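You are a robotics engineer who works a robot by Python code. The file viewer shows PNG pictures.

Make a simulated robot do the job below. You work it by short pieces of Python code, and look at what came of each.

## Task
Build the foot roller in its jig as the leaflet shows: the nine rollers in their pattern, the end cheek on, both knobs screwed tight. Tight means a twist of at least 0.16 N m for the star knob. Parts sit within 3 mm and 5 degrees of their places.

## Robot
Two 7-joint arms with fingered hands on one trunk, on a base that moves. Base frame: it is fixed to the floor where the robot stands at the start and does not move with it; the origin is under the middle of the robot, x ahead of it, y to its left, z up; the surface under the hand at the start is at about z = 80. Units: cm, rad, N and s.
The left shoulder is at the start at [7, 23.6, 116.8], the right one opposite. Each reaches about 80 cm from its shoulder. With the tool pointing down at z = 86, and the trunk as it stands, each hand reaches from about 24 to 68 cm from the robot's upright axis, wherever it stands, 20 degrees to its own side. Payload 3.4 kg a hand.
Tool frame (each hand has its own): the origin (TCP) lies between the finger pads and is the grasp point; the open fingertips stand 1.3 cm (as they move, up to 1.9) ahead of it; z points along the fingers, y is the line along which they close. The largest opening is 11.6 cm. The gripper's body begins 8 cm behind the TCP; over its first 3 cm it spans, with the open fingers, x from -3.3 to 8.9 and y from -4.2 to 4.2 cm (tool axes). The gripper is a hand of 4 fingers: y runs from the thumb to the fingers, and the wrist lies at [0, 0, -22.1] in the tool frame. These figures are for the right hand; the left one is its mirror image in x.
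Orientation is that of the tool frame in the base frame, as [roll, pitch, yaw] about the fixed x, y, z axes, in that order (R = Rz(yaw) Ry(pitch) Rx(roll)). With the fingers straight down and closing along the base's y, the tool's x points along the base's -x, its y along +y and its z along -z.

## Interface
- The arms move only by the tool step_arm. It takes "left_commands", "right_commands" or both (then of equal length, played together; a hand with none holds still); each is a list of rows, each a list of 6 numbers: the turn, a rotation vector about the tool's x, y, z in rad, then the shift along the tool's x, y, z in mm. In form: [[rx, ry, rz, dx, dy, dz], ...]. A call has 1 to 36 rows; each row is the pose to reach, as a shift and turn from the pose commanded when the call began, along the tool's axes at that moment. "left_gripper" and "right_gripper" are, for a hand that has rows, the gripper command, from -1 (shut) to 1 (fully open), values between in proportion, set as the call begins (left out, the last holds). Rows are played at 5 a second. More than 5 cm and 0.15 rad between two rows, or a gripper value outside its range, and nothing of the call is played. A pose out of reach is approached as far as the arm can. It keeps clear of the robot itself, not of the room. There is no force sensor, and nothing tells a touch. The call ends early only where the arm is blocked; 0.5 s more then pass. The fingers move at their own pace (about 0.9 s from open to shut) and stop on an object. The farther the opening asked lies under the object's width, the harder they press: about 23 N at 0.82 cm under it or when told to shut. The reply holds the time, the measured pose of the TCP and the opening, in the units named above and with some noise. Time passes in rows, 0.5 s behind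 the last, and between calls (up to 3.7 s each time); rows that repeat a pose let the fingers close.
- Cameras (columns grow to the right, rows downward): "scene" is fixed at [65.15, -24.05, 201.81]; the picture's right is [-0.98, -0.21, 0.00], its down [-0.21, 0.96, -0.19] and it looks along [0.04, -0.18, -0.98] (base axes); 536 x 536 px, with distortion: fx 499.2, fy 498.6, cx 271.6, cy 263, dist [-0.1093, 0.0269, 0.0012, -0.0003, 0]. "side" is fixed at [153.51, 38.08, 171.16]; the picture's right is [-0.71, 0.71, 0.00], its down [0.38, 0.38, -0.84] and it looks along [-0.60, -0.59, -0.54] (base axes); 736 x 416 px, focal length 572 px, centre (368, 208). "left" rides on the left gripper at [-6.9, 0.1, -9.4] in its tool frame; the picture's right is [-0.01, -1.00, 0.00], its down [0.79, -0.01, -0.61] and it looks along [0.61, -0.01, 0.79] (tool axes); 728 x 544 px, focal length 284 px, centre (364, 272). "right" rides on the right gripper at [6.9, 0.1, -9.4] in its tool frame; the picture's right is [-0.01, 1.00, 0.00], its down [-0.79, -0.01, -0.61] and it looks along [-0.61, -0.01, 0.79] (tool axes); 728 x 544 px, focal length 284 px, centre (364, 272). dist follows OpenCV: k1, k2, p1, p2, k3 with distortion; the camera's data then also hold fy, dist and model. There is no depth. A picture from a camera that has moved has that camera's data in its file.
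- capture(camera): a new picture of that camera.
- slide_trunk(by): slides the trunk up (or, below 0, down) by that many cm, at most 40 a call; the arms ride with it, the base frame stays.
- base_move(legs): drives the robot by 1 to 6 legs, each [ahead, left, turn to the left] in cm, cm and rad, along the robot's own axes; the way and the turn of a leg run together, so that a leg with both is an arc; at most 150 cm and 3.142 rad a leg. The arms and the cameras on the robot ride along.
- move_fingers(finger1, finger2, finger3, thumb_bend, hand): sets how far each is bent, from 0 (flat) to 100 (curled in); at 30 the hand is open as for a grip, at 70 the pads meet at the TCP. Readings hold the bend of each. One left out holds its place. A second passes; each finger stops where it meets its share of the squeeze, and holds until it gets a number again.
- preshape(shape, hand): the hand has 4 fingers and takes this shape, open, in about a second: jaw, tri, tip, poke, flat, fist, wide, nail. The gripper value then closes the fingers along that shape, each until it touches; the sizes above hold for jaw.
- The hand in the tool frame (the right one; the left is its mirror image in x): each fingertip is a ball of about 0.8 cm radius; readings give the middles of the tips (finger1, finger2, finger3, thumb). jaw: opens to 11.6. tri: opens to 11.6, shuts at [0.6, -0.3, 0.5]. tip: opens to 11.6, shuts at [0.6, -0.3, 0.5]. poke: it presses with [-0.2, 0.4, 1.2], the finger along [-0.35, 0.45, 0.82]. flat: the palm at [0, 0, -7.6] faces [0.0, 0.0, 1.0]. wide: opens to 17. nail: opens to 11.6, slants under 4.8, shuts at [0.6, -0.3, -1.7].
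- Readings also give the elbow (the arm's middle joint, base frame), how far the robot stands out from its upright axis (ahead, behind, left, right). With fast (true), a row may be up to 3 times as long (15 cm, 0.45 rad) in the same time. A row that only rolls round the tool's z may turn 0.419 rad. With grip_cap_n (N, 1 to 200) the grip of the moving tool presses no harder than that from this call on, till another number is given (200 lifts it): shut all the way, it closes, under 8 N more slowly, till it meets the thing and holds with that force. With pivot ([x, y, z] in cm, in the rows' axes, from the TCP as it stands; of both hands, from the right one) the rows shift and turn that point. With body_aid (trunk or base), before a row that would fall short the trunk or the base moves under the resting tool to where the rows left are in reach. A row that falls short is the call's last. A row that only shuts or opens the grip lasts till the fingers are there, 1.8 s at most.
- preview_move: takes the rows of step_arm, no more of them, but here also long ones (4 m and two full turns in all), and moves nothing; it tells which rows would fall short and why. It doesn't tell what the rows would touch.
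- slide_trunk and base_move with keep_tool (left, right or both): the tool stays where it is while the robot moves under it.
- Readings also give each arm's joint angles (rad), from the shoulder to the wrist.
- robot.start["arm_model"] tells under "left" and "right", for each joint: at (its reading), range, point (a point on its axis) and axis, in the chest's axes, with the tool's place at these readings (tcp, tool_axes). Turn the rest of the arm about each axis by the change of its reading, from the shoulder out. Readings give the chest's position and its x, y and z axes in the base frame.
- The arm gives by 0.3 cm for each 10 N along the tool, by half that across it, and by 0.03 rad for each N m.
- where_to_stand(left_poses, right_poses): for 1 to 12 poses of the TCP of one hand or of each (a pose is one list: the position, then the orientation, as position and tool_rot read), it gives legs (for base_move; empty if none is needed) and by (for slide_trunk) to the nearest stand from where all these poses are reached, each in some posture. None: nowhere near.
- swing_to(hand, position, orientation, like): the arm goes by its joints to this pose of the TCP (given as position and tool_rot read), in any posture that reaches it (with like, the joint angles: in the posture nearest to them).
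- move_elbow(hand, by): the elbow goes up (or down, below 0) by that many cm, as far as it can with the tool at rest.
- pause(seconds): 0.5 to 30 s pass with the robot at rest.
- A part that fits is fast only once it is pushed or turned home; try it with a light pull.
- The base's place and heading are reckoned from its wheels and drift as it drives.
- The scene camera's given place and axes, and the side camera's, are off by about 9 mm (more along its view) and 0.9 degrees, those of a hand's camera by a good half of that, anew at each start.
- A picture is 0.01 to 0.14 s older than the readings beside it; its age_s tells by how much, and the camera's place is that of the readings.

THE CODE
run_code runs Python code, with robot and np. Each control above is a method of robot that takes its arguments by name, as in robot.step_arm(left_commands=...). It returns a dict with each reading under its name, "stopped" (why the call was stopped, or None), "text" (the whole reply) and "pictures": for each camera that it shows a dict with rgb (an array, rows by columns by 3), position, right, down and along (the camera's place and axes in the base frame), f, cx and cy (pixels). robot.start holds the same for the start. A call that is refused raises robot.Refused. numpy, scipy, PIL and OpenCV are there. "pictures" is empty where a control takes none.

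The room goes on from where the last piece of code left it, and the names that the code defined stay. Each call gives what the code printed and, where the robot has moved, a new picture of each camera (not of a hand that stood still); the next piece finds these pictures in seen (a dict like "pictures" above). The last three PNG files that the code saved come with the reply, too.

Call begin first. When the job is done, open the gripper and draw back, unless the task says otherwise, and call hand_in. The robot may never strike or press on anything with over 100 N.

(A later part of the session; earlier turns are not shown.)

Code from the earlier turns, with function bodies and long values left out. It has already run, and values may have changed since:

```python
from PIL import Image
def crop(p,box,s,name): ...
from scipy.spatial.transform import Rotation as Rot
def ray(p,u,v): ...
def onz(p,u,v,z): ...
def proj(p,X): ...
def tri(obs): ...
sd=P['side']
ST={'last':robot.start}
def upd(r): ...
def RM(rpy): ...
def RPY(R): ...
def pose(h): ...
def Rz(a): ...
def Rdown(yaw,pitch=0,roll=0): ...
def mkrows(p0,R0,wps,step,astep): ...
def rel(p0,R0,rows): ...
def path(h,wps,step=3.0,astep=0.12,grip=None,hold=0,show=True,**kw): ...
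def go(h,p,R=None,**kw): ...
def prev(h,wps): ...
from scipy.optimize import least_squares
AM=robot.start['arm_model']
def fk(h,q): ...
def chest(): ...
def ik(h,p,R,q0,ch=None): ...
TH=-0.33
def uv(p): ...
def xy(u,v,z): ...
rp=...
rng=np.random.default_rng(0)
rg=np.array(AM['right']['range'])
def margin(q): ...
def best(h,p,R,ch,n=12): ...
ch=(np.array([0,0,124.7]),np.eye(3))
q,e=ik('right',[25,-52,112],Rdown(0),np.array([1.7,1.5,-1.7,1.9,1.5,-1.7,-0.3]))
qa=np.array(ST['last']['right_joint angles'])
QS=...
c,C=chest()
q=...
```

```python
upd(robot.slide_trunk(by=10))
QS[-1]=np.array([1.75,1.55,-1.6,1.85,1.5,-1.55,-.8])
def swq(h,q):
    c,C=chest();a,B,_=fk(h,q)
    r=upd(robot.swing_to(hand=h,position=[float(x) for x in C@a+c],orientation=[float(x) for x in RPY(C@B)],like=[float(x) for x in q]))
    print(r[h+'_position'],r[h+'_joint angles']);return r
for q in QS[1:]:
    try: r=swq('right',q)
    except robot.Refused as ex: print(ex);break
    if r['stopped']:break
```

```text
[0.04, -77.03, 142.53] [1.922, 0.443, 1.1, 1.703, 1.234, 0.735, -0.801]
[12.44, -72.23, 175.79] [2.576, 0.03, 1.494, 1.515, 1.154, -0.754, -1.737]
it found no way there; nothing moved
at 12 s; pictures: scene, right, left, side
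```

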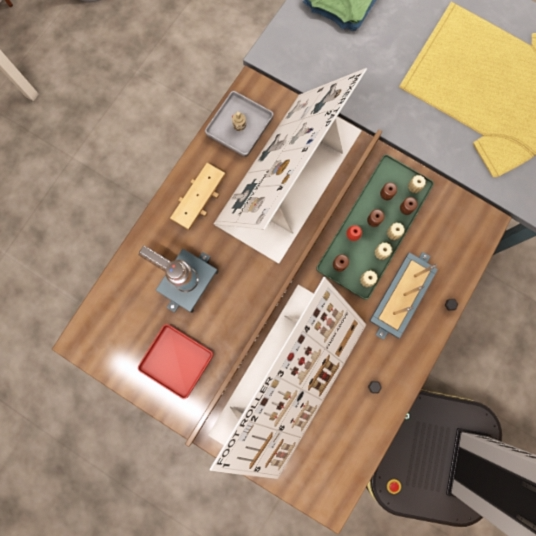

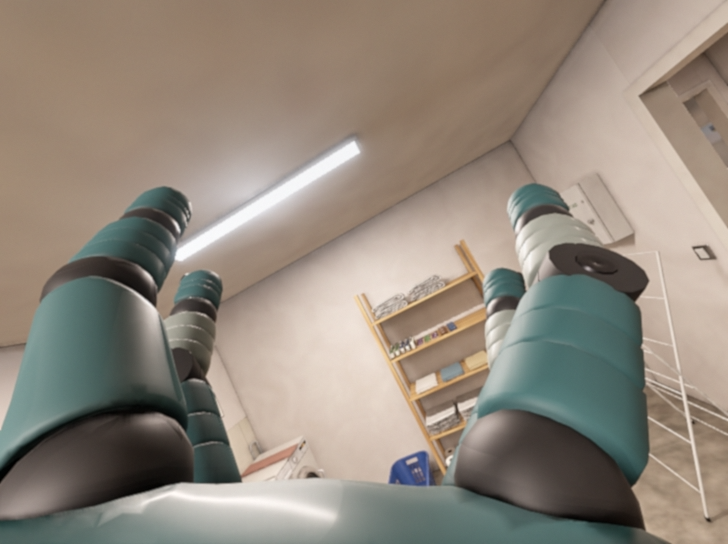

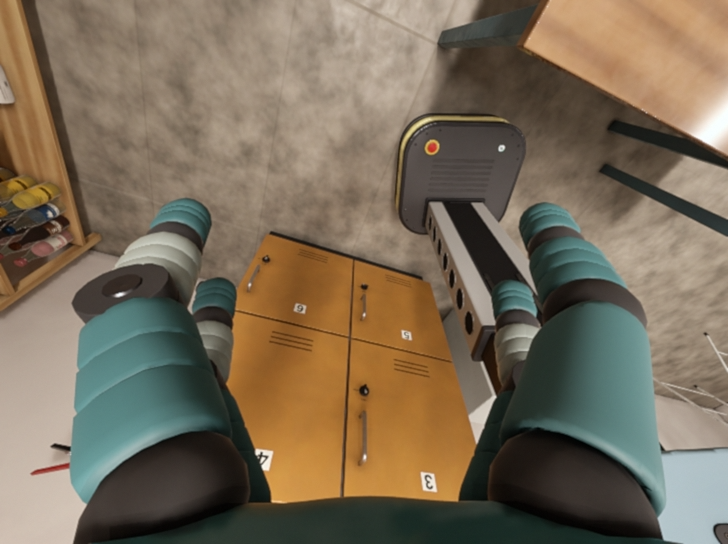

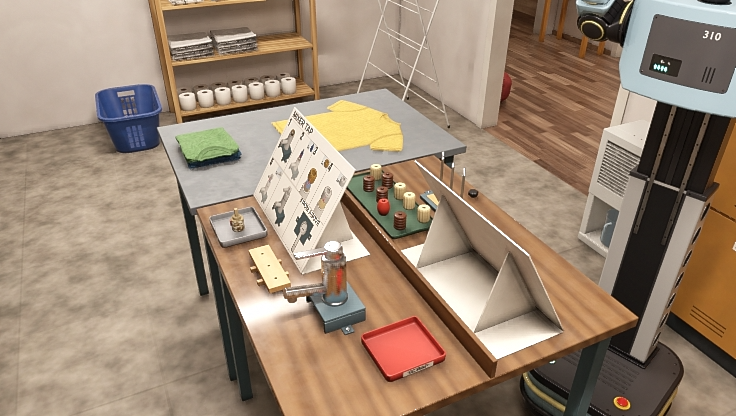

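```python
QS=[np.array([2.0,0.4,0.8,1.4,1.25,-0.8,-1.4]),np.array([1.6,0.6,0.1,1.4,1.35,-0.8,-1.1]),np.array([1.5,0.9,-0.6,1.4,1.4,-0.85,-.9]),np.array([1.6,1.25,-1.2,1.55,1.45,-1.1,-.8]),np.array([1.75,1.55,-1.6,1.85,1.5,-1.55,-.8])]
c,C=chest()
for q in QS:
    a,B,pts=fk('right',q);print(C@a+c,(C@B)[:,2])
for q in QS:
    try: r=swq('right',q)
    except robot.Refused as ex: print(ex);break
    if r['stopped']:break
```

```text
[ 16.66  -61.135 186.99 ] [-0.103 -0.122  0.987]
[ 45.685 -37.795 184.245] [0.559 0.368 0.743]
[ 65.097 -30.513 159.715] [0.909 0.414 0.037]
[ 62.44  -40.198 133.9  ] [ 0.76   0.122 -0.639]
[ 44.062 -45.851 118.186] [ 0.19  -0.064 -0.98 ]
[16.69, -61.17, 186.88] [2.498, 0.108, 1.292, 1.417, 0.742, -1.223, -1.705]
[45.47, -37.97, 184.25] [2.066, -0.154, 1.037, 1.426, 0.478, -1.44, -1.614]
[64.9, -30.49, 159.86] [1.497, 0.902, -0.583, 1.422, 1.386, -0.864, -0.883]
[62.5, -40.24, 133.82] [1.492, 1.243, -1.066, 1.567, 1.412, -1.133, -0.799]
[44.13, -45.85, 118.37] [1.372, 1.555, -1.211, 1.868, 1.492, -1.562, -0.787]
at 21 s; pictures: scene, right, side
```

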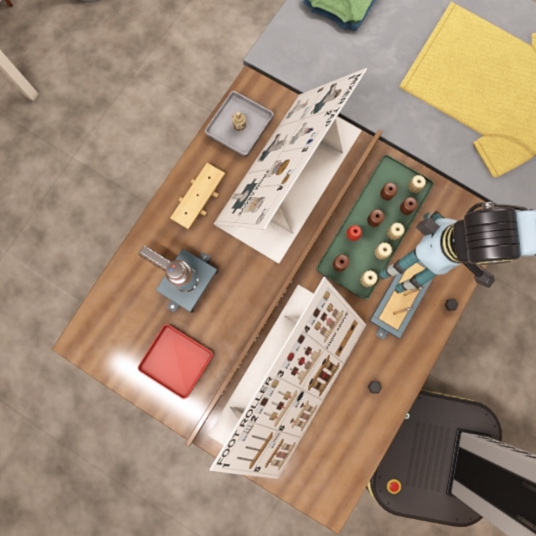

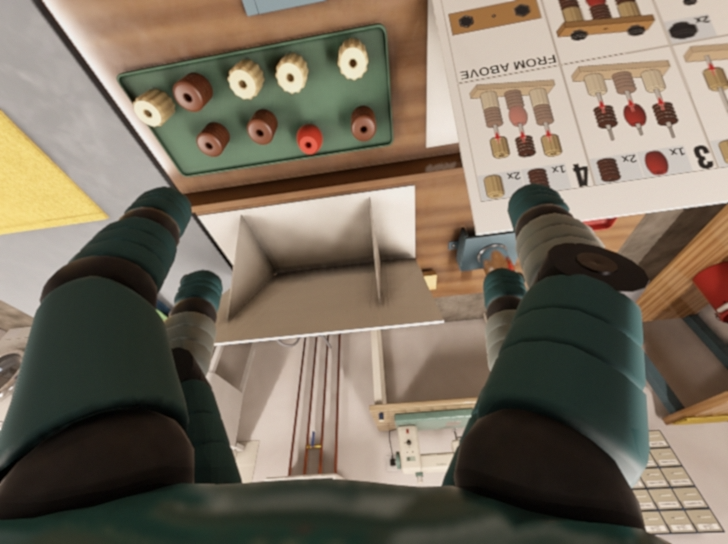

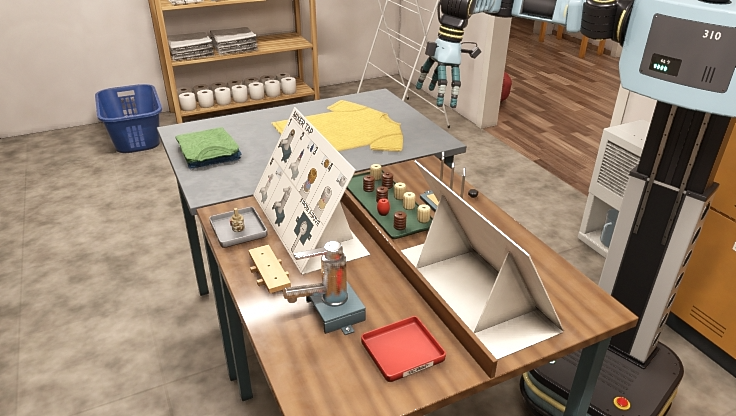

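```python
go('right',[38,-30,119],Rdown(0),step=4)
tgt=xy(9,-20,0);x0,y0,h0=ST['last']['robot x, y, heading']
r=upd(robot.base_move(legs=[[0,0,TH-h0]]))
x0,y0,h0=r['robot x, y, heading'];d=Rz(-h0)@(tgt-np.array([x0,y0,0]))
r=upd(robot.base_move(legs=[[float(d[0]),float(d[1]),0]]))
print(r['robot x, y, heading'],uv(pose('right')[0]),uv(pose('left')[0]))
r=go('right',xy(49,-12,111),Rdown(TH,-0.5),step=4)
print(pose('right')[1][:,2],r['text'])
im=np.rot90(r['pictures']['right']['rgb'],2).copy()
crop(im,(100,200,628,544),2.6,'a.png')
```

```text
right at [ 38.04 -29.78 119.05] err [0.04 0.22 0.05] rerr [0.    0.001 0.001] w 11.6
[2.0, -21.58, -0.329] [ 47.029 -49.533 118.99 ] [ 41.784  16.511 121.06 ]
right at [ 42.59 -27.36 111.02] err [ 0.122 -0.129  0.02 ] rerr [0.001 0.003 0.004] w 11.6
[ 0.452 -0.152 -0.879] clock: 30.4
left_position: [44.79, 1.9, 121.06]
left_tool_rot: [3.14, -0.001, 2.813]
left_grip_width: 11.57
left_shape: jaw
left_bend: [30.0, 30.0, 30.0, 30.0]
left_fingertips: [[-1.91, 6.54, 0.55], [1.87, 6.53, 0.55], [1.78, -6.59, 0.49], [-1.87, -6.62, 0.56]]
left_joint angles: [1.895, 1.662, -1.588, 2.278, -1.393, 1.822, -0.934]
left_elbow: [25.65, 24.15, 134.98]
right_position: [42.59, -27.36, 111.02]
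right_tool_rot: [3.141, 0.497, 2.815]
right_grip_width: 11.6
right_shape: jaw
right_bend: [30.0, 30.0, 30.0, 30.0]
right_fingertips: [[1.9, 6.58, 0.48], [-1.85, 6.59, 0.48], [-1.89, -6.67, 0.53], [1.9, -6.6, 0.49]]
right_joint angles: [1.354, 0.068, -1.564, 1.888, 0.871, -1.738, 0.187]
right_elbow: [26.76, -53.8, 129.41]
right joints allow a turn about the tool's z of: [3.142, -3.316]
trunk travel left (down, up): [-85.6, 8.4]
robot x, y, heading: [2.0, -21.58, -0.329]
stands out: [43.1, 26.3, 57.6, 29.5]
chest position: [2.4, -21.62, 135.14]
chest axes: [[0.9467, -0.3222, -0.0021], [0.3222, 0.9467, -0.0009], [0.0022, 0.0002, 1.0]]
Traceback (most recent call last):
  File "code13", line 10, in <module>
    im=np.rot90(r['pictures']['right']['rgb'],2).copy()
                ~~~~~~~~~~~~~^^^^^^^^^
KeyError: 'right'
at 30 s; pictures: scene, right, left, side
```

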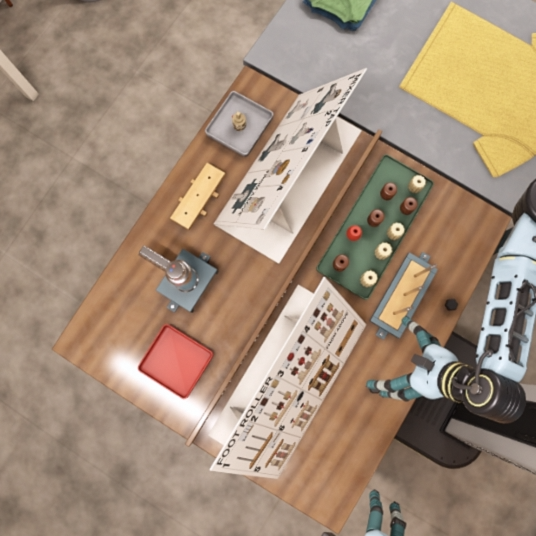

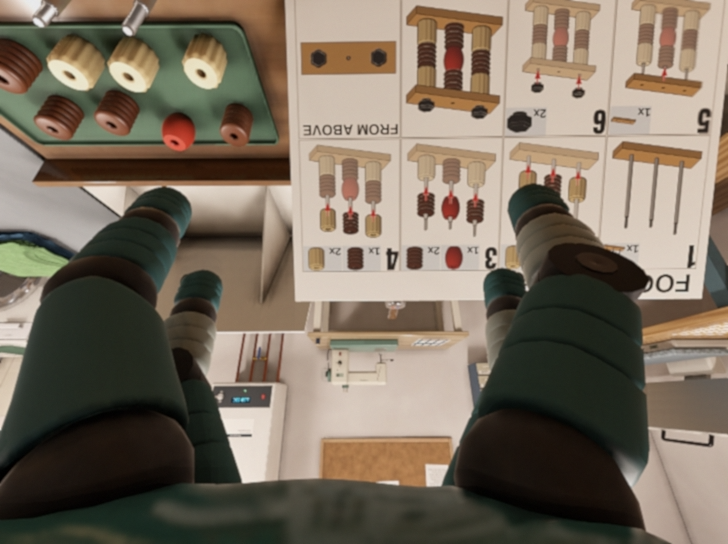

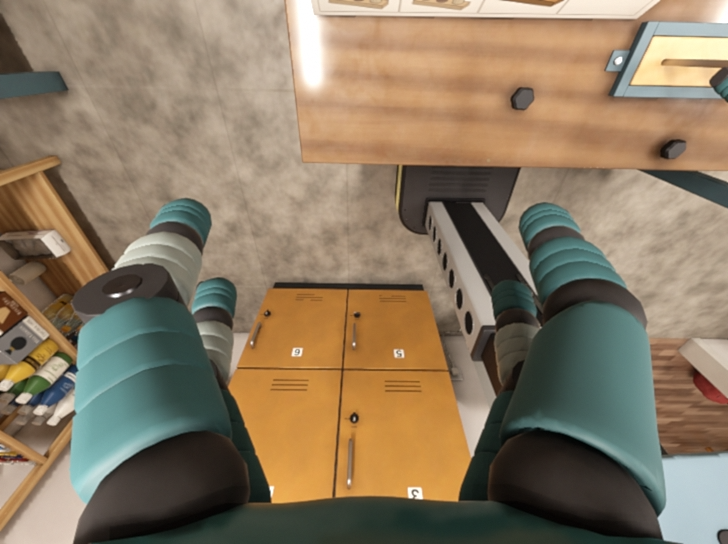

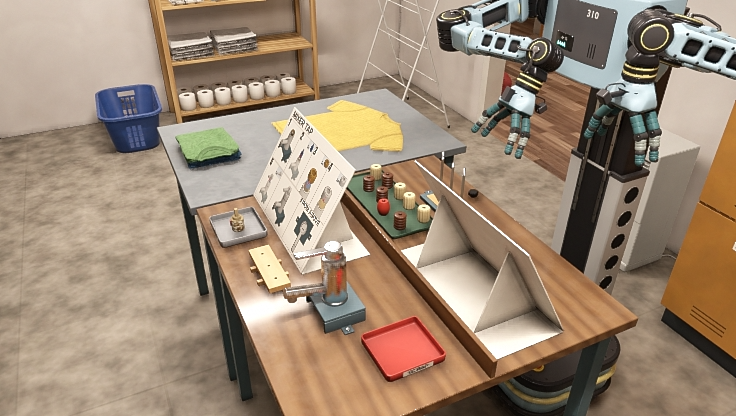

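```python
def cap(c='right'):
    p=robot.capture(camera=c)['pictures'][c]
    if c in('right','left'):
        p['tp'],p['tR']=pose(c);p['tips']=np.array(ST['last'][c+'_fingertips'])
    return p
r=go('right',xy(50,-3,109),Rdown(TH,-0.5),step=3)
p=cap();im=np.rot90(p['rgb'],2).copy()
crop(im,(100,200,628,544),2.8,'a.png')
```

```text
right at [ 46.38 -19.02 108.89] err [ 0.05  0.02 -0.11] rerr [-0.     0.    -0.002] w 11.6
at 33 s; pictures: scene, right, side, a.png
```

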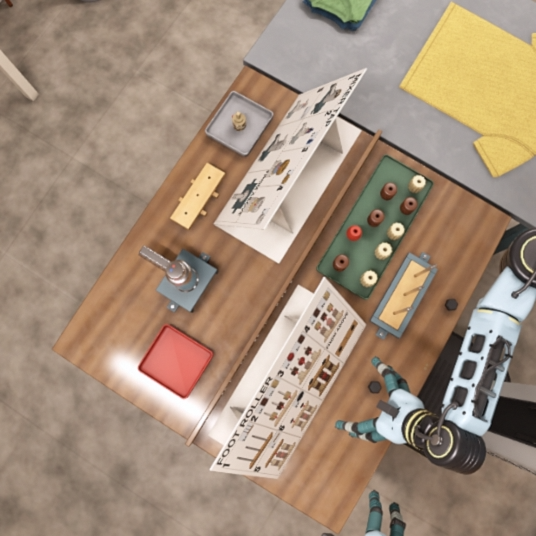

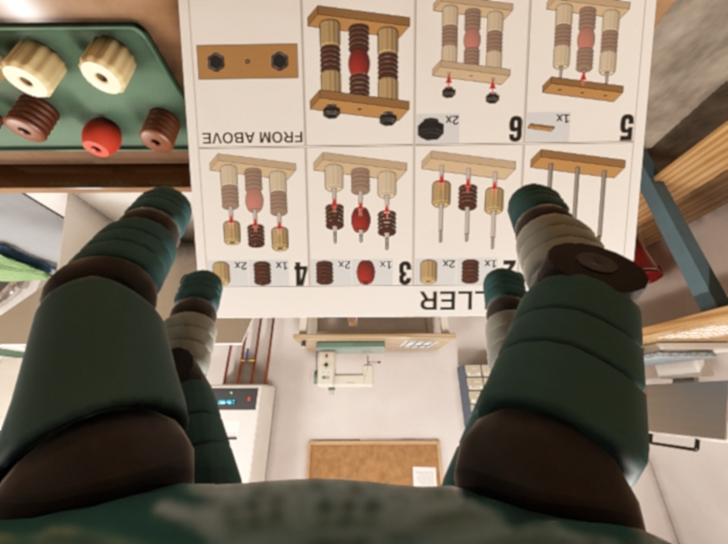

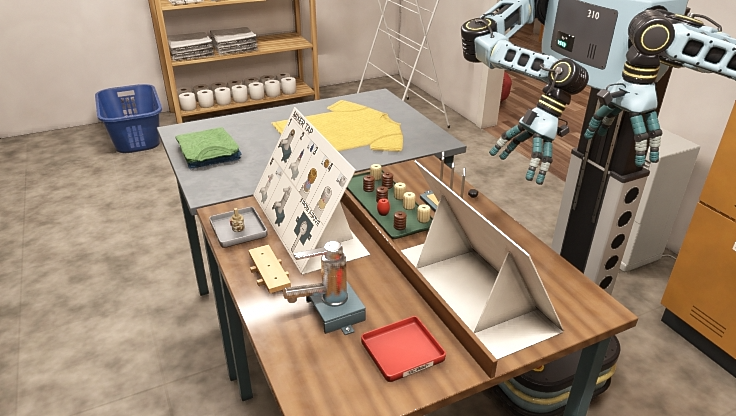

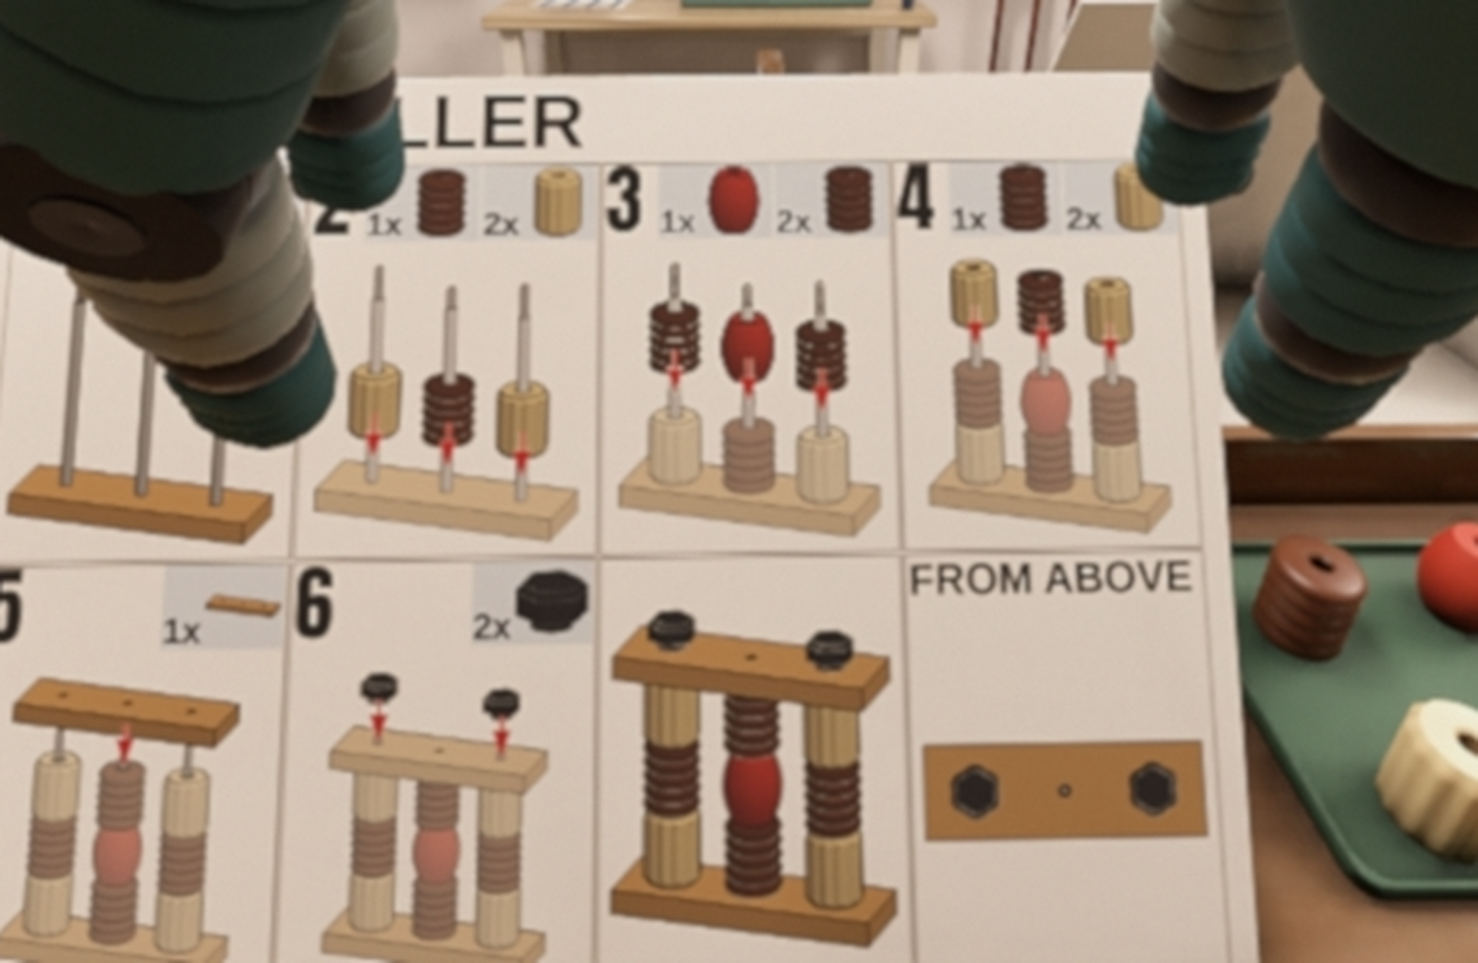

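```python
go('right',xy(50,-28,119),Rdown(TH),step=4)
upd(robot.slide_trunk(by=-10))
VIEWS=[]
def view(u,v,z,yaw,pitch=0,roll=0,keep=True,step=4):
    r=go('right',xy(u,v,z),Rdown(TH+yaw,pitch,roll),step=step,hold=1)
    p=cap()
    print('   q',r['right_joint angles'],'cam in tool',p['tR'].T@(p['position']-p['tp']),p['tR'].T@p['along'])
    if keep:VIEWS.append(p)
    return p
view(48,-40,106,0,0.35)
view(48,-34,104,0,0.0)
view(54,-46,104,0,0.3)
def sheet(ps,name,cols=2,s=1):
    ims=[np.array(Image.fromarray(p['rgb'] if isinstance(p,dict) else p)) for p in ps]
    while len(ims)%cols: ims.append(np.zeros_like(ims[0]))
    im=np.vstack([np.hstack(ims[i:i+cols]) for i in range(0,len(ims),cols)])
    im=Image.fromarray(im);im.resize((int(im.width*s),int(im.height*s)),Image.LANCZOS).save(name)
sheet(VIEWS,'a.png')
```

```text
right at [ 38.16 -42.67 119.13] err [-0.069  0.021  0.13 ] rerr [ 0.003 -0.001  0.001] w 11.6
right at [ 32.29 -53.47 106.12] err [-0.158 -0.074  0.12 ] rerr [-0.005 -0.001 -0.   ] w 11.6
   q [1.449, 0.902, -1.377, 1.861, 1.819, -1.881, -0.557] cam in tool [ 7.053  0.097 -9.317] [-0.606 -0.007  0.796]
right at [ 34.45 -47.63 103.92] err [ 0.057  0.09  -0.08 ] rerr [0.001 0.004 0.   ] w 11.6
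   q [1.443, 0.855, -1.419, 2.135, 1.531, -1.663, -0.297] cam in tool [ 7.077 -0.035 -9.362] [-0.607 -0.006  0.794]
right at [ 35.97 -61.2  104.14] err [-0.21  -0.184  0.14 ] rerr [-0.002 -0.001 -0.002] w 11.6
   q [1.431, 0.918, -1.395, 1.616, 1.684, -1.864, -0.845] cam in tool [ 6.971  0.101 -9.335] [-0.607 -0.002  0.795]
at 41 s; pictures: scene, right, left, side, a.png
```

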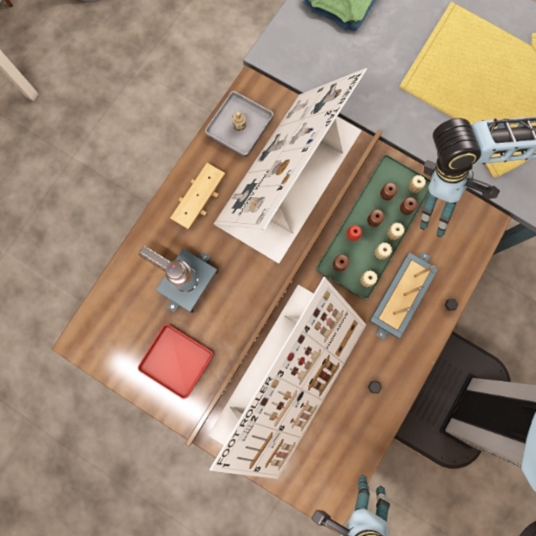

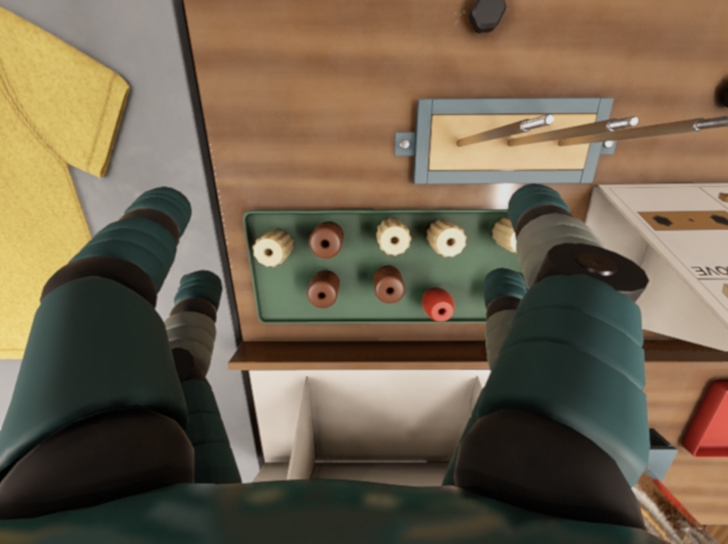

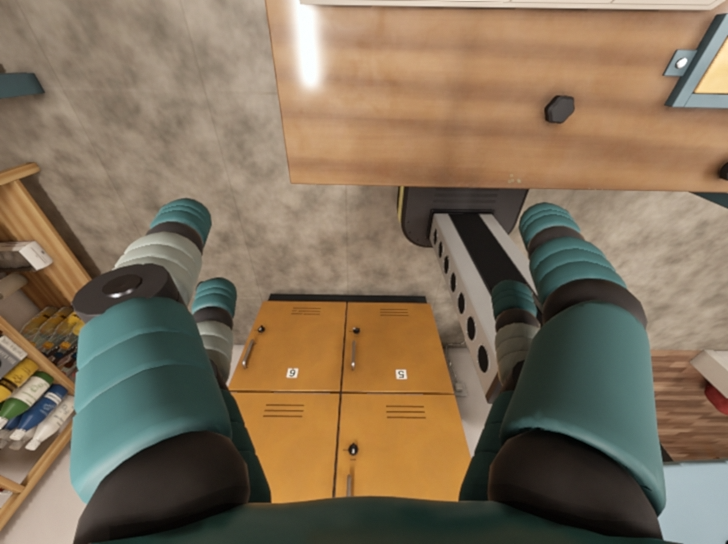

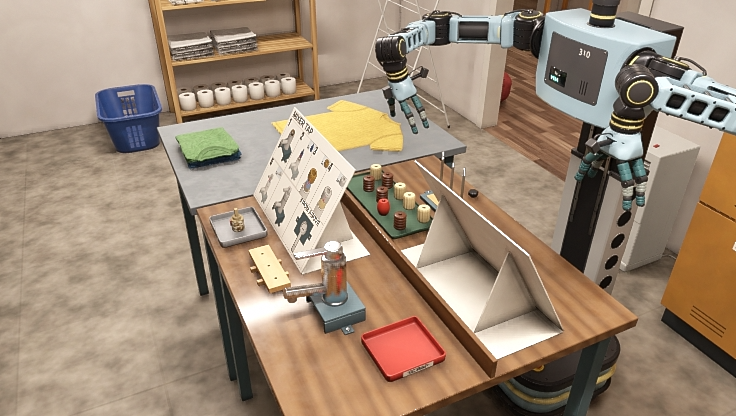

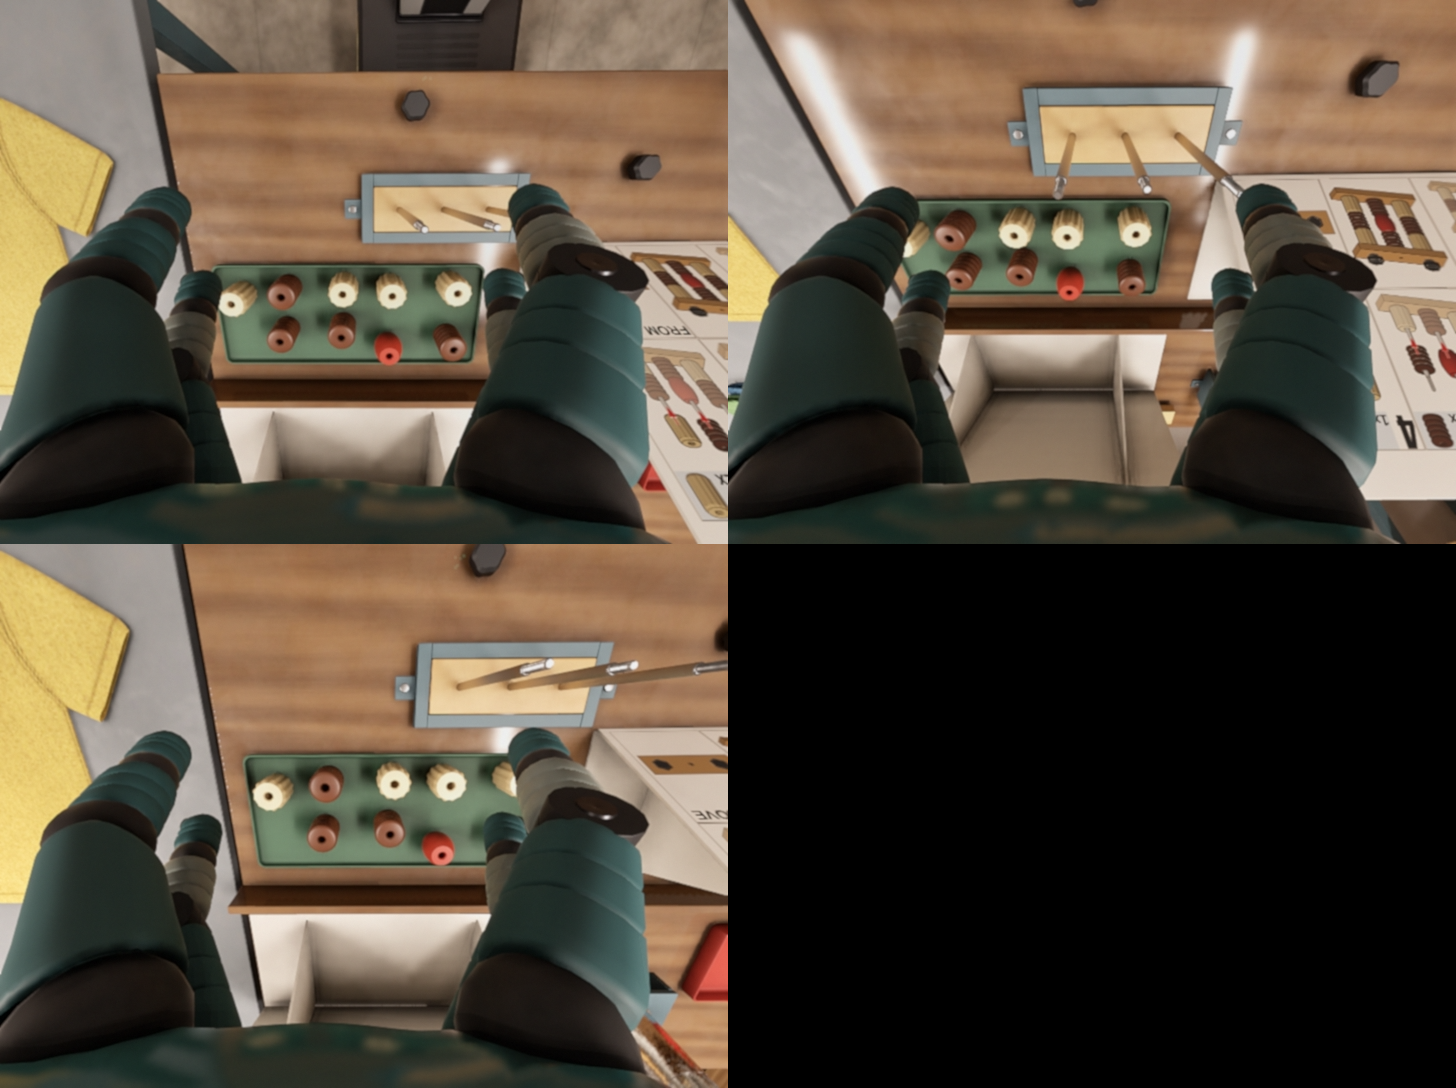

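```python
view(56,-44,104,0.8,0.2)
view(57,-44,103,1.57,0.2)
view(55,-36,104,1.57,0.0)
view(50,-36,103,1.57,0.15)
view(58,-48,104,2.3,0.2)
view(60,-46,96,1.57,0.2)
view(58,-44,104,0.8,0.2,keep=False)
view(54,-42,104,0,0.2,keep=False)
view(54,-40,104,-0.8,0.2)
view(56,-42,104,-1.57,0.2)
sheet(VIEWS[3:7],'a.png');sheet(VIEWS[7:],'b.png')
```

```text
right at [ 38.82 -59.68 103.93] err [ 0.1    0.092 -0.07 ] rerr [ 0.002 -0.     0.   ] w 11.6
   q [1.492, 0.831, -1.456, 1.679, 1.534, -1.831, -1.524] cam in tool [ 6.831  0.089 -9.374] [-0.606 -0.004  0.796]
right at [ 39.57 -60.13 102.91] err [-0.097 -0.034 -0.09 ] rerr [ 0.004  0.002 -0.001] w 11.6
   q [1.485, 0.859, -1.491, 1.778, 1.4, -1.752, -2.232] cam in tool [ 6.779  0.02  -9.405] [-0.608 -0.004  0.794]
right at [ 40.54 -51.85 104.05] err [0.173 0.03  0.05 ] rerr [-0.006 -0.002 -0.   ] w 11.6
   q [1.454, 0.789, -1.419, 1.848, 1.501, -1.662, -2.084] cam in tool [ 6.881  0.006 -9.346] [-0.606 -0.007  0.795]
right at [ 35.65 -50.25 102.99] err [ 0.013  0.01  -0.01 ] rerr [ 0.005 -0.001 -0.002] w 11.6
   q [1.45, 0.789, -1.47, 2.039, 1.454, -1.761, -1.899] cam in tool [ 6.883  0.152 -9.434] [-0.607 -0.006  0.795]
right at [ 39.36 -64.37 104.13] err [ 0.044 -0.165  0.13 ] rerr [-0.005 -0.001  0.   ] w 11.6
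   q [2.04, 0.969, -2.128, 1.883, 1.566, -1.367, -3.007] cam in tool [ 6.652  0.066 -9.454] [-0.606 -0.005  0.795]
right at [ 41.84 -62.76  95.96] err [-0.017  0.201 -0.04 ] rerr [-0.     0.003 -0.001] w 11.6
   q [1.824, 0.719, -2.15, 1.604, 1.62, -1.306, -2.299] cam in tool [ 6.948  0.114 -9.371] [-0.608 -0.006  0.794]
right at [ 40.6  -60.53 104.02] err [-0.013 -0.11   0.02 ] rerr [ 0.005 -0.002 -0.   ] w 11.6
   q [1.958, 0.719, -2.087, 1.585, 1.857, -1.515, -1.616] cam in tool [ 6.956  0.032 -9.222] [-0.609 -0.004  0.793]
right at [ 37.36 -57.21 103.97] err [-0.116  0.022 -0.03 ] rerr [-0.003  0.004  0.001] w 11.6
   q [2.016, 0.799, -2.133, 1.721, 1.99, -1.449, -0.798] cam in tool [ 6.762  0.141 -9.319] [-0.605 -0.004  0.796]
right at [ 38.1  -55.31 104.  ] err [-0.025  0.03   0.   ] rerr [-0.001  0.001 -0.   ] w 11.6
   q [2.047, 0.859, -2.162, 1.787, 2.039, -1.3, -0.023] cam in tool [ 6.911  0.076 -9.384] [-0.607 -0.006  0.794]
right at [ 39.49 -57.84 103.95] err [ 0.121  0.04  -0.05 ] rerr [ 0.002 -0.001  0.001] w 11.6
   q [2.056, 0.979, -2.157, 1.831, 1.943, -1.201, 0.703] cam in tool [ 6.972  0.105 -9.341] [-0.606 -0.005  0.795]
at 60 s; pictures: scene, right, side, a.png, b.png
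```

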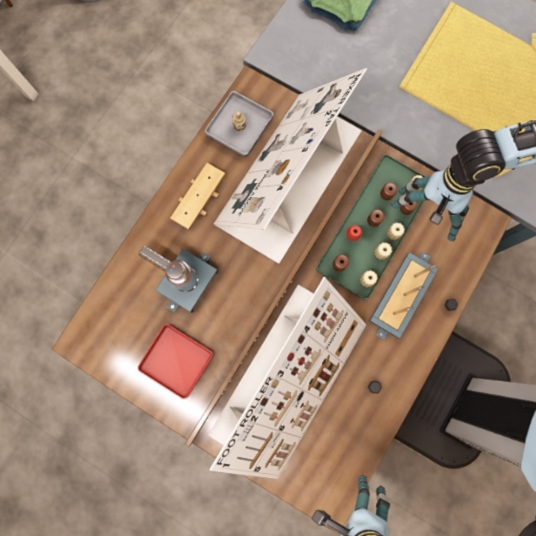

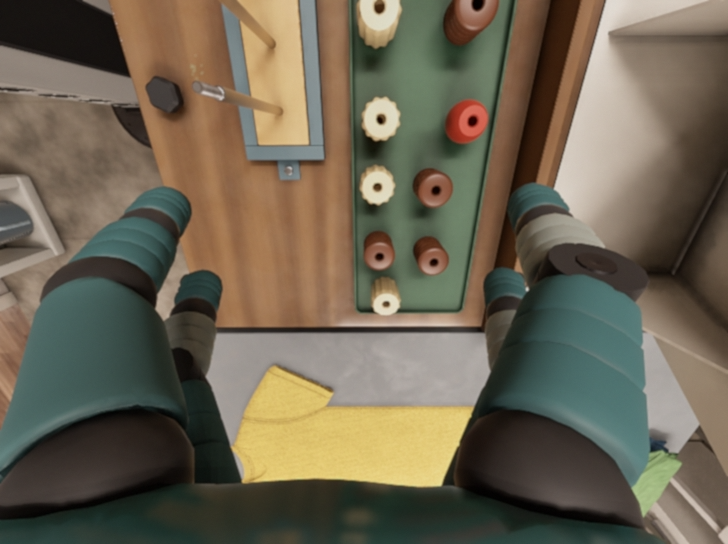

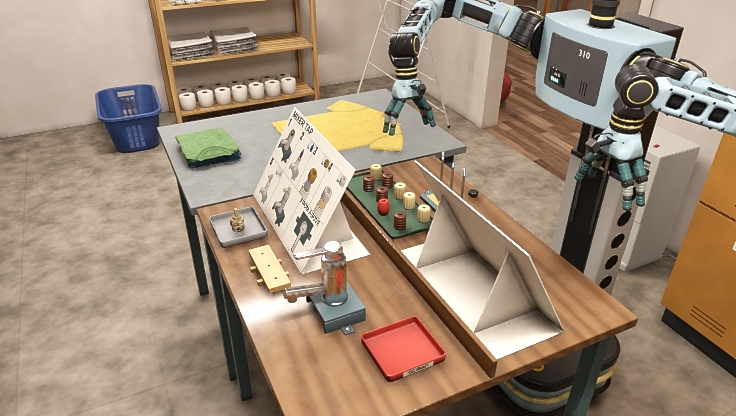

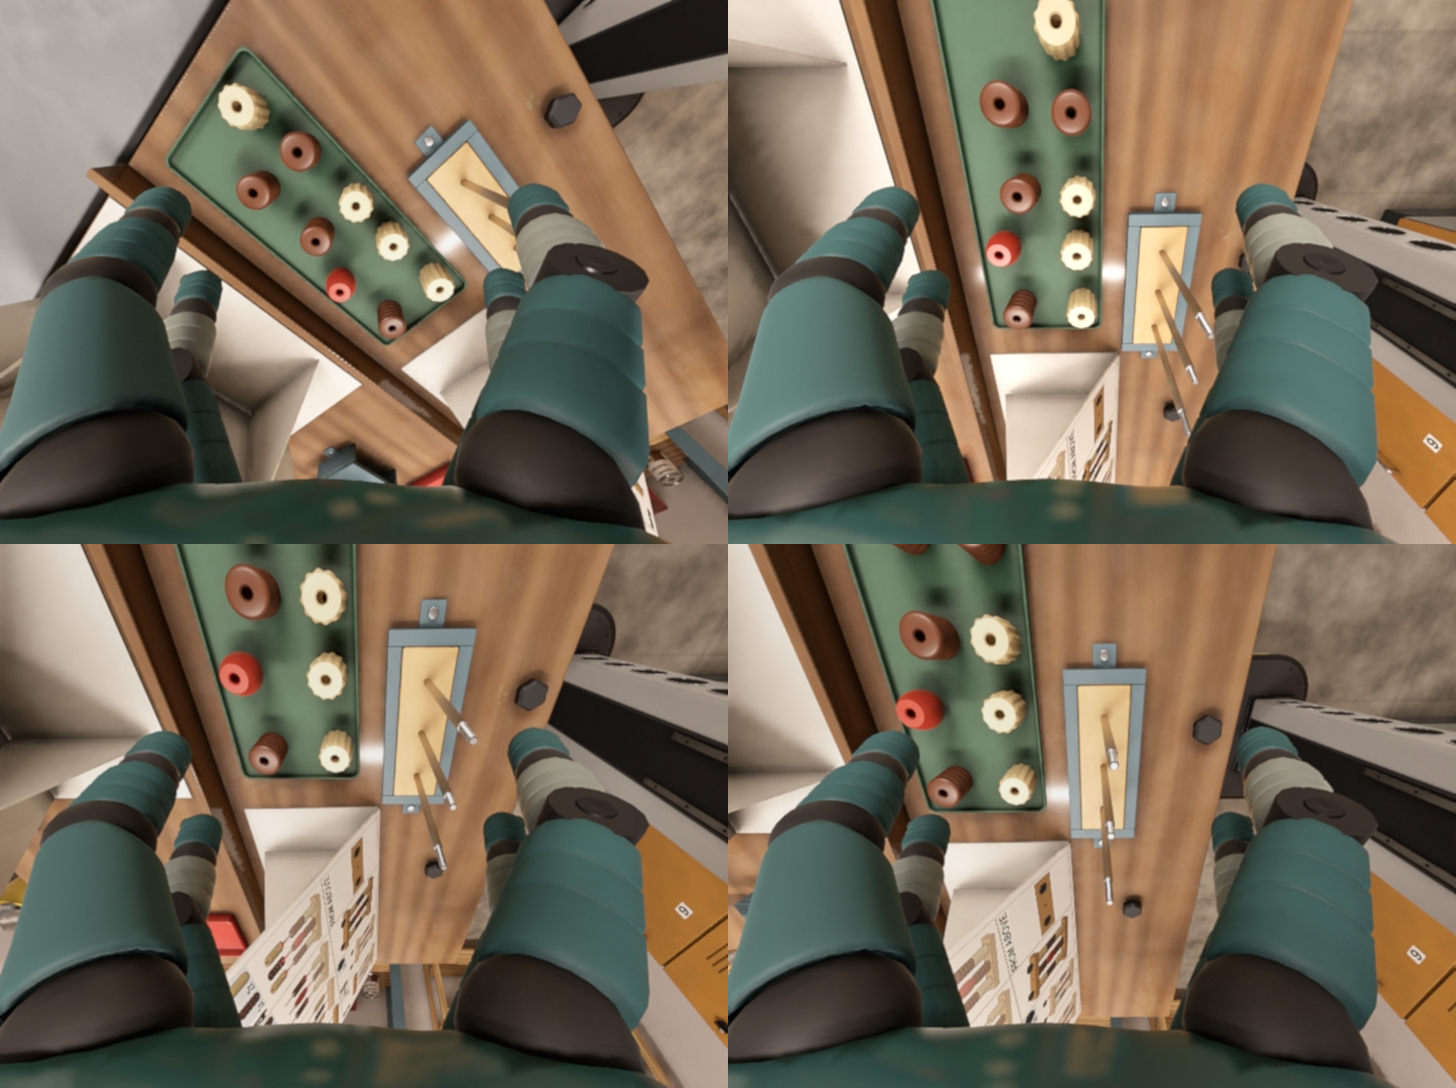

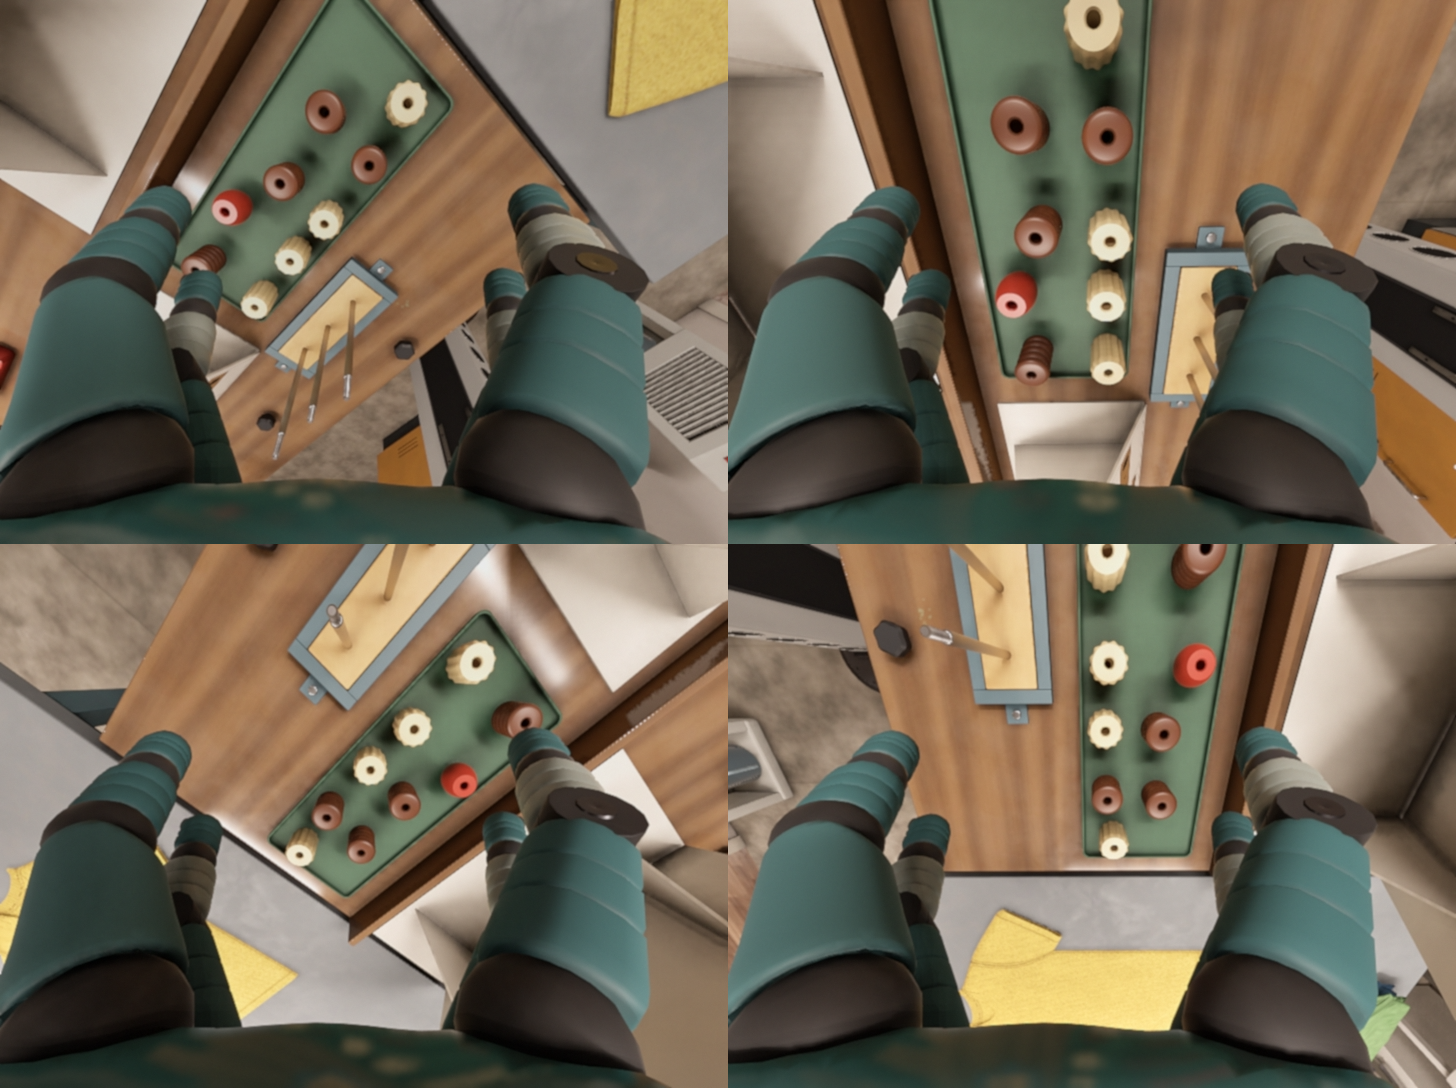

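```python
PK=[dict(L1=(232,300),D2=(281,293),D1=(280,338),D3=(341,334),L2=(342,291),L3=(392,293),R=(389,355),L4=(458,290),D4=(454,348)),
dict(D2=(221,235),D1=(229,277),L2=(287,235),D3=(290,273),L3=(339,236),R=(341,291),L4=(409,234),D4=(406,284)),
dict(L1=(268,251),D2=(324,242),D1=(321,294),L2=(394,240),D3=(389,290),L3=(450,241),R=(441,310)),
dict(L1=(237,106),D1=(253,193),D2=(297,152),D3=(315,241),L2=(356,203),L3=(394,246),R=(341,290),L4=(439,289),D4=(393,325)),
dict(L1=(327,20),D1=(272,104),D2=(343,113),D3=(289,197),L2=(349,199),R=(270,253),L3=(349,254),D4=(288,317),L4=(354,315)),
dict(D3=(246,48),L2=(322,53),R=(234,134),L3=(326,135),D4=(263,216),L4=(334,214)),
dict(D3=(191,91),L2=(263,95),R=(183,169),L3=(273,170),D4=(216,249),L4=(287,247)),
dict(L1=(407,103),D1=(324,112),D2=(369,165),D3=(281,184),L2=(324,222),R=(227,212),L3=(291,260),L4=(255,305)),
dict(L1=(365,18),D1=(287,126),D2=(380,137),D3=(307,238),L2=(382,241),R=(283,304),L3=(378,304),D4=(303,373),L4=(380,371)),
dict(L4=(476,119),D4=(525,178),L3=(413,185),R=(463,240),L2=(370,226),D3=(406,262),D2=(326,273),D1=(362,307),L1=(299,310)),
dict(L3=(381,119),R=(472,121),L2=(377,187),D3=(435,190),D2=(380,255),D1=(434,261),L1=(385,303))]
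from scipy import ndimage as ndi
def hole(p,u,v,rad,frac=0.68):
    s=4;g=p['rgb'][:,:,0].astype(np.float32)
    for it in range(2):
        n=int(rad*2.2*s);yy,xx=np.mgrid[-n:n+1,-n:n+1]/s
        w=ndi.map_coordinates(g,[v+yy,u+xx],order=1,mode='nearest');rr_=np.hypot(xx,yy)
        face=np.median(w[(rr_>rad*1.5)&(rr_<rad*1.9)]);lo=w[rr_<rad].min()
        m=(w<lo+frac*(face-lo))&(rr_<rad*1.7)
        lab,k=ndi.label(m)
        if k==0:return u,v,0
        j=np.argmax([((lab==i+1)&(rr_<rad)).sum() for i in range(k)])+1;m=ndi.binary_fill_holes(lab==j)
        u+=xx[m].mean();v+=yy[m].mean()
    return u,v,np.sqrt(m.sum()/np.pi)/s
names=list(rp)
X0={k:tri([(VIEWS[i],*PK[i][k]) for i in range(11) if k in PK[i]])[0] for k in names}
OBS=[]
for i,d in enumerate(PK):
    p=VIEWS[i]
    for k,(u,v) in d.items():
        dep=(X0[k]-p['position'])@p['along'];rad=0.42*p['f']/dep
        u2,v2,r2=hole(p,u-.3,v-.3,rad);OBS.append((i,k,u2,v2,r2*dep/p['f']))
print(np.round([o[4] for o in OBS],2))
def corr(p,c):
    M=np.stack([p['right'],p['down'],p['along']],1);Uu,_,Vt=np.linalg.svd(M);M=Uu@Vt
    M2=M@Rot.from_rotvec(c[3:6]).as_matrix()
    q=dict(p);q['position']=p['position']+M@c[:3];q['right'],q['down'],q['along']=M2.T
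    if len(c)>6: q['f']=p['f']*(1+c[6]);q['cx']=p['cx']+c[7];q['cy']=p['cy']+c[8]
    return q
def res(x,nc,free):
    c=x[:nc];X=x[nc:nc+27].reshape(9,3);cs=[corr(p,c) for p in VIEWS];ex=[]
    if free:
        D=x[nc+27:].reshape(-1,6);cs=[corr(p,d) for p,d in zip(cs,D)];ex=(D/np.array([.06]*3+[.002]*3)*0.25).ravel()
    return np.r_[np.concatenate([proj(cs[i],X[names.index(k)])[0]-(u,v) for i,k,u,v,_ in OBS]),ex]
for nc,free in((6,0),(9,0),(6,1),(9,1)):
    x0=np.r_[np.zeros(nc),np.concatenate([X0[k] for k in names]),np.zeros(66*free)]
    s=least_squares(res,x0,args=(nc,free),loss='soft_l1',f_scale=.5);print(nc,free,s.x[:nc],np.std(s.fun[:2*len(OBS)]))
    if free: print(s.x[nc+27:].reshape(-1,6))
print(np.array([uv(x) for x in s.x[nc:nc+27].reshape(9,3)]))
```

```text
[0.46 0.5  0.47 0.47 0.45 0.45 0.44 0.44 0.47 0.48 0.44 0.43 0.44 0.44 0.4  0.43 0.43 0.48 0.53 0.48 0.47 0.49 0.47 0.45 0.53 0.52 0.55 0.5  0.47 0.45 0.46
 0.44 0.46 0.57 0.56 0.55 0.53 0.47 0.48 0.45 0.47 0.42 0.58 0.52 0.52 0.51 0.5  0.45 0.55 0.53 0.49 0.49 0.49 0.45 0.52 0.57 0.54 0.54 0.46 0.51 0.44 0.43
 0.62 0.59 0.57 0.54 0.46 0.47 0.44 0.46 0.43 0.51 0.56 0.5  0.47 0.47 0.49 0.5  0.47 0.46 0.49 0.53 0.49 0.53 0.51 0.51 0.47]
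6 0 [ 0.47   0.344  0.8    0.003  0.005 -0.001] 0.6951247725931001
9 0 [ 0.325  0.214  1.534  0.011 -0.002  0.001 -0.022 -3.141 -3.199] 0.6370353387081856
6 1 [ 0.575  0.515  0.503  0.002  0.001 -0.001] 0.08012427109372658
[[ 0.029  0.041  0.006 -0.001  0.001  0.   ]
 [ 0.028  0.046 -0.019 -0.002  0.001  0.001]
 [ 0.012 -0.015  0.001  0.001  0.    -0.001]
 [ 0.003 -0.02  -0.04   0.001 -0.001  0.002]
 [-0.055 -0.008 -0.043  0.001 -0.001 -0.001]
 [ 0.048  0.023 -0.013 -0.     0.002  0.   ]
 [-0.03  -0.049 -0.011  0.002 -0.001 -0.   ]
 [ 0.004 -0.018  0.022  0.     0.001  0.   ]
 [ 0.001  0.001  0.086 -0.001 -0.001  0.001]
 [ 0.011 -0.03   0.019  0.001  0.001 -0.001]
 [-0.058  0.032  0.004 -0.001 -0.002  0.   ]]
9 1 [ 0.535  0.4    0.993  0.008  0.    -0.001 -0.012 -0.617 -2.204] 0.08153430968824095
[[ 0.029  0.039  0.002 -0.001  0.001 -0.   ]
 [ 0.037  0.029 -0.011 -0.002  0.001  0.001]
 [ 0.007 -0.008 -0.001  0.     0.    -0.001]
 [-0.002 -0.019 -0.02   0.001 -0.001  0.001]
 [-0.059 -0.005 -0.034  0.001 -0.001 -0.001]
 [ 0.052  0.026 -0.01  -0.     0.002  0.   ]
 [-0.024 -0.042  0.004  0.002 -0.     0.   ]
 [ 0.004 -0.019  0.023  0.     0.001  0.   ]
 [-0.     0.     0.015 -0.001 -0.001  0.001]
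 [ 0.011 -0.033  0.016  0.001  0.001 -0.001]
 [-0.059  0.033  0.014 -0.001 -0.002  0.   ]]
[[ 59.157 -56.124  84.715]
 [ 64.378 -50.612  84.762]
 [ 58.241 -49.885  84.752]
 [ 63.825 -42.718  84.757]
 [ 57.93  -42.367  84.677]
 [ 66.528 -36.555  84.764]
 [ 58.166 -36.338  84.694]
 [ 65.629 -28.329  84.835]
 [ 57.872 -28.471  84.735]]
at 60 s; pictures: none, as the robot has not moved
```

```python
A=[];B=[];Q=[];CH=[]
for i in range(10):
    r=upd(robot.pause(seconds=0.5));p=cap()
    A.append(np.r_[r['right_position'],r['right_tool_rot']]);B.append(np.r_[p['position'],p['along'],p['right']]);Q.append(r['right_joint angles']);CH.append(r['chest position'])
    print(A[-1],B[-1][:6],hole(p,381,119,5)[:2],r['clock'])
print(np.std(B,0),np.std(Q,0),np.std(CH,0))
```

```text
[ 39.51  -57.83  103.96    3.141  -0.202   1.243] [ 41.18  -53.17  114.51   -0.143  -0.41   -0.901] (np.float64(380.2652687852688), np.float64(119.1231496881497)) 60.2
[ 39.51  -57.83  103.96    3.141  -0.202   1.243] [ 41.18  -53.16  114.51   -0.143  -0.41   -0.901] (np.float64(380.3071331445323), np.float64(119.11564480184099)) 60.7
[ 39.51  -57.83  103.96    3.141  -0.202   1.243] [ 41.18  -53.16  114.51   -0.143  -0.41   -0.901] (np.float64(380.3095475906913), np.float64(119.13104769364318)) 61.2
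[ 39.51  -57.83  103.96    3.141  -0.202   1.243] [ 41.18  -53.16  114.51   -0.143  -0.41   -0.901] (np.float64(380.31012874757374), np.float64(119.14774901205088)) 61.8
[ 39.51  -57.83  103.96    3.141  -0.202   1.243] [ 41.18  -53.16  114.51   -0.143  -0.41   -0.901] (np.float64(380.30265852716246), np.float64(119.14618262915606)) 62.3
[ 39.51  -57.83  103.96    3.141  -0.202   1.243] [ 41.18  -53.16  114.51   -0.143  -0.41   -0.901] (np.float64(380.2975666529428), np.float64(119.13397856748804)) 62.8
[ 39.51  -57.83  103.96    3.141  -0.202   1.243] [ 41.18  -53.16  114.51   -0.143  -0.41   -0.901] (np.float64(380.2967722340916), np.float64(119.14926322734699)) 63.3
[ 39.51  -57.83  103.96    3.141  -0.202   1.243] [ 41.18  -53.16  114.51   -0.143  -0.41   -0.901] (np.float64(380.2925804737436), np.float64(119.14029155198656)) 63.8
[ 39.51  -57.83  103.96    3.141  -0.202   1.243] [ 41.18  -53.16  114.51   -0.143  -0.41   -0.901] (np.float64(380.3015741880821), np.float64(119.13257295213366)) 64.3
[ 39.51  -57.83  103.96    3.141  -0.202   1.243] [ 41.18  -53.16  114.51   -0.143  -0.41   -0.901] (np.float64(380.2985089412247), np.float64(119.15553966677854)) 64.8
[0.    0.003 0.    0.    0.    0.    0.    0.    0.   ] [0. 0. 0. 0. 0. 0. 0.] [0. 0. 0.]
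at 65 s; pictures: scene, side
```

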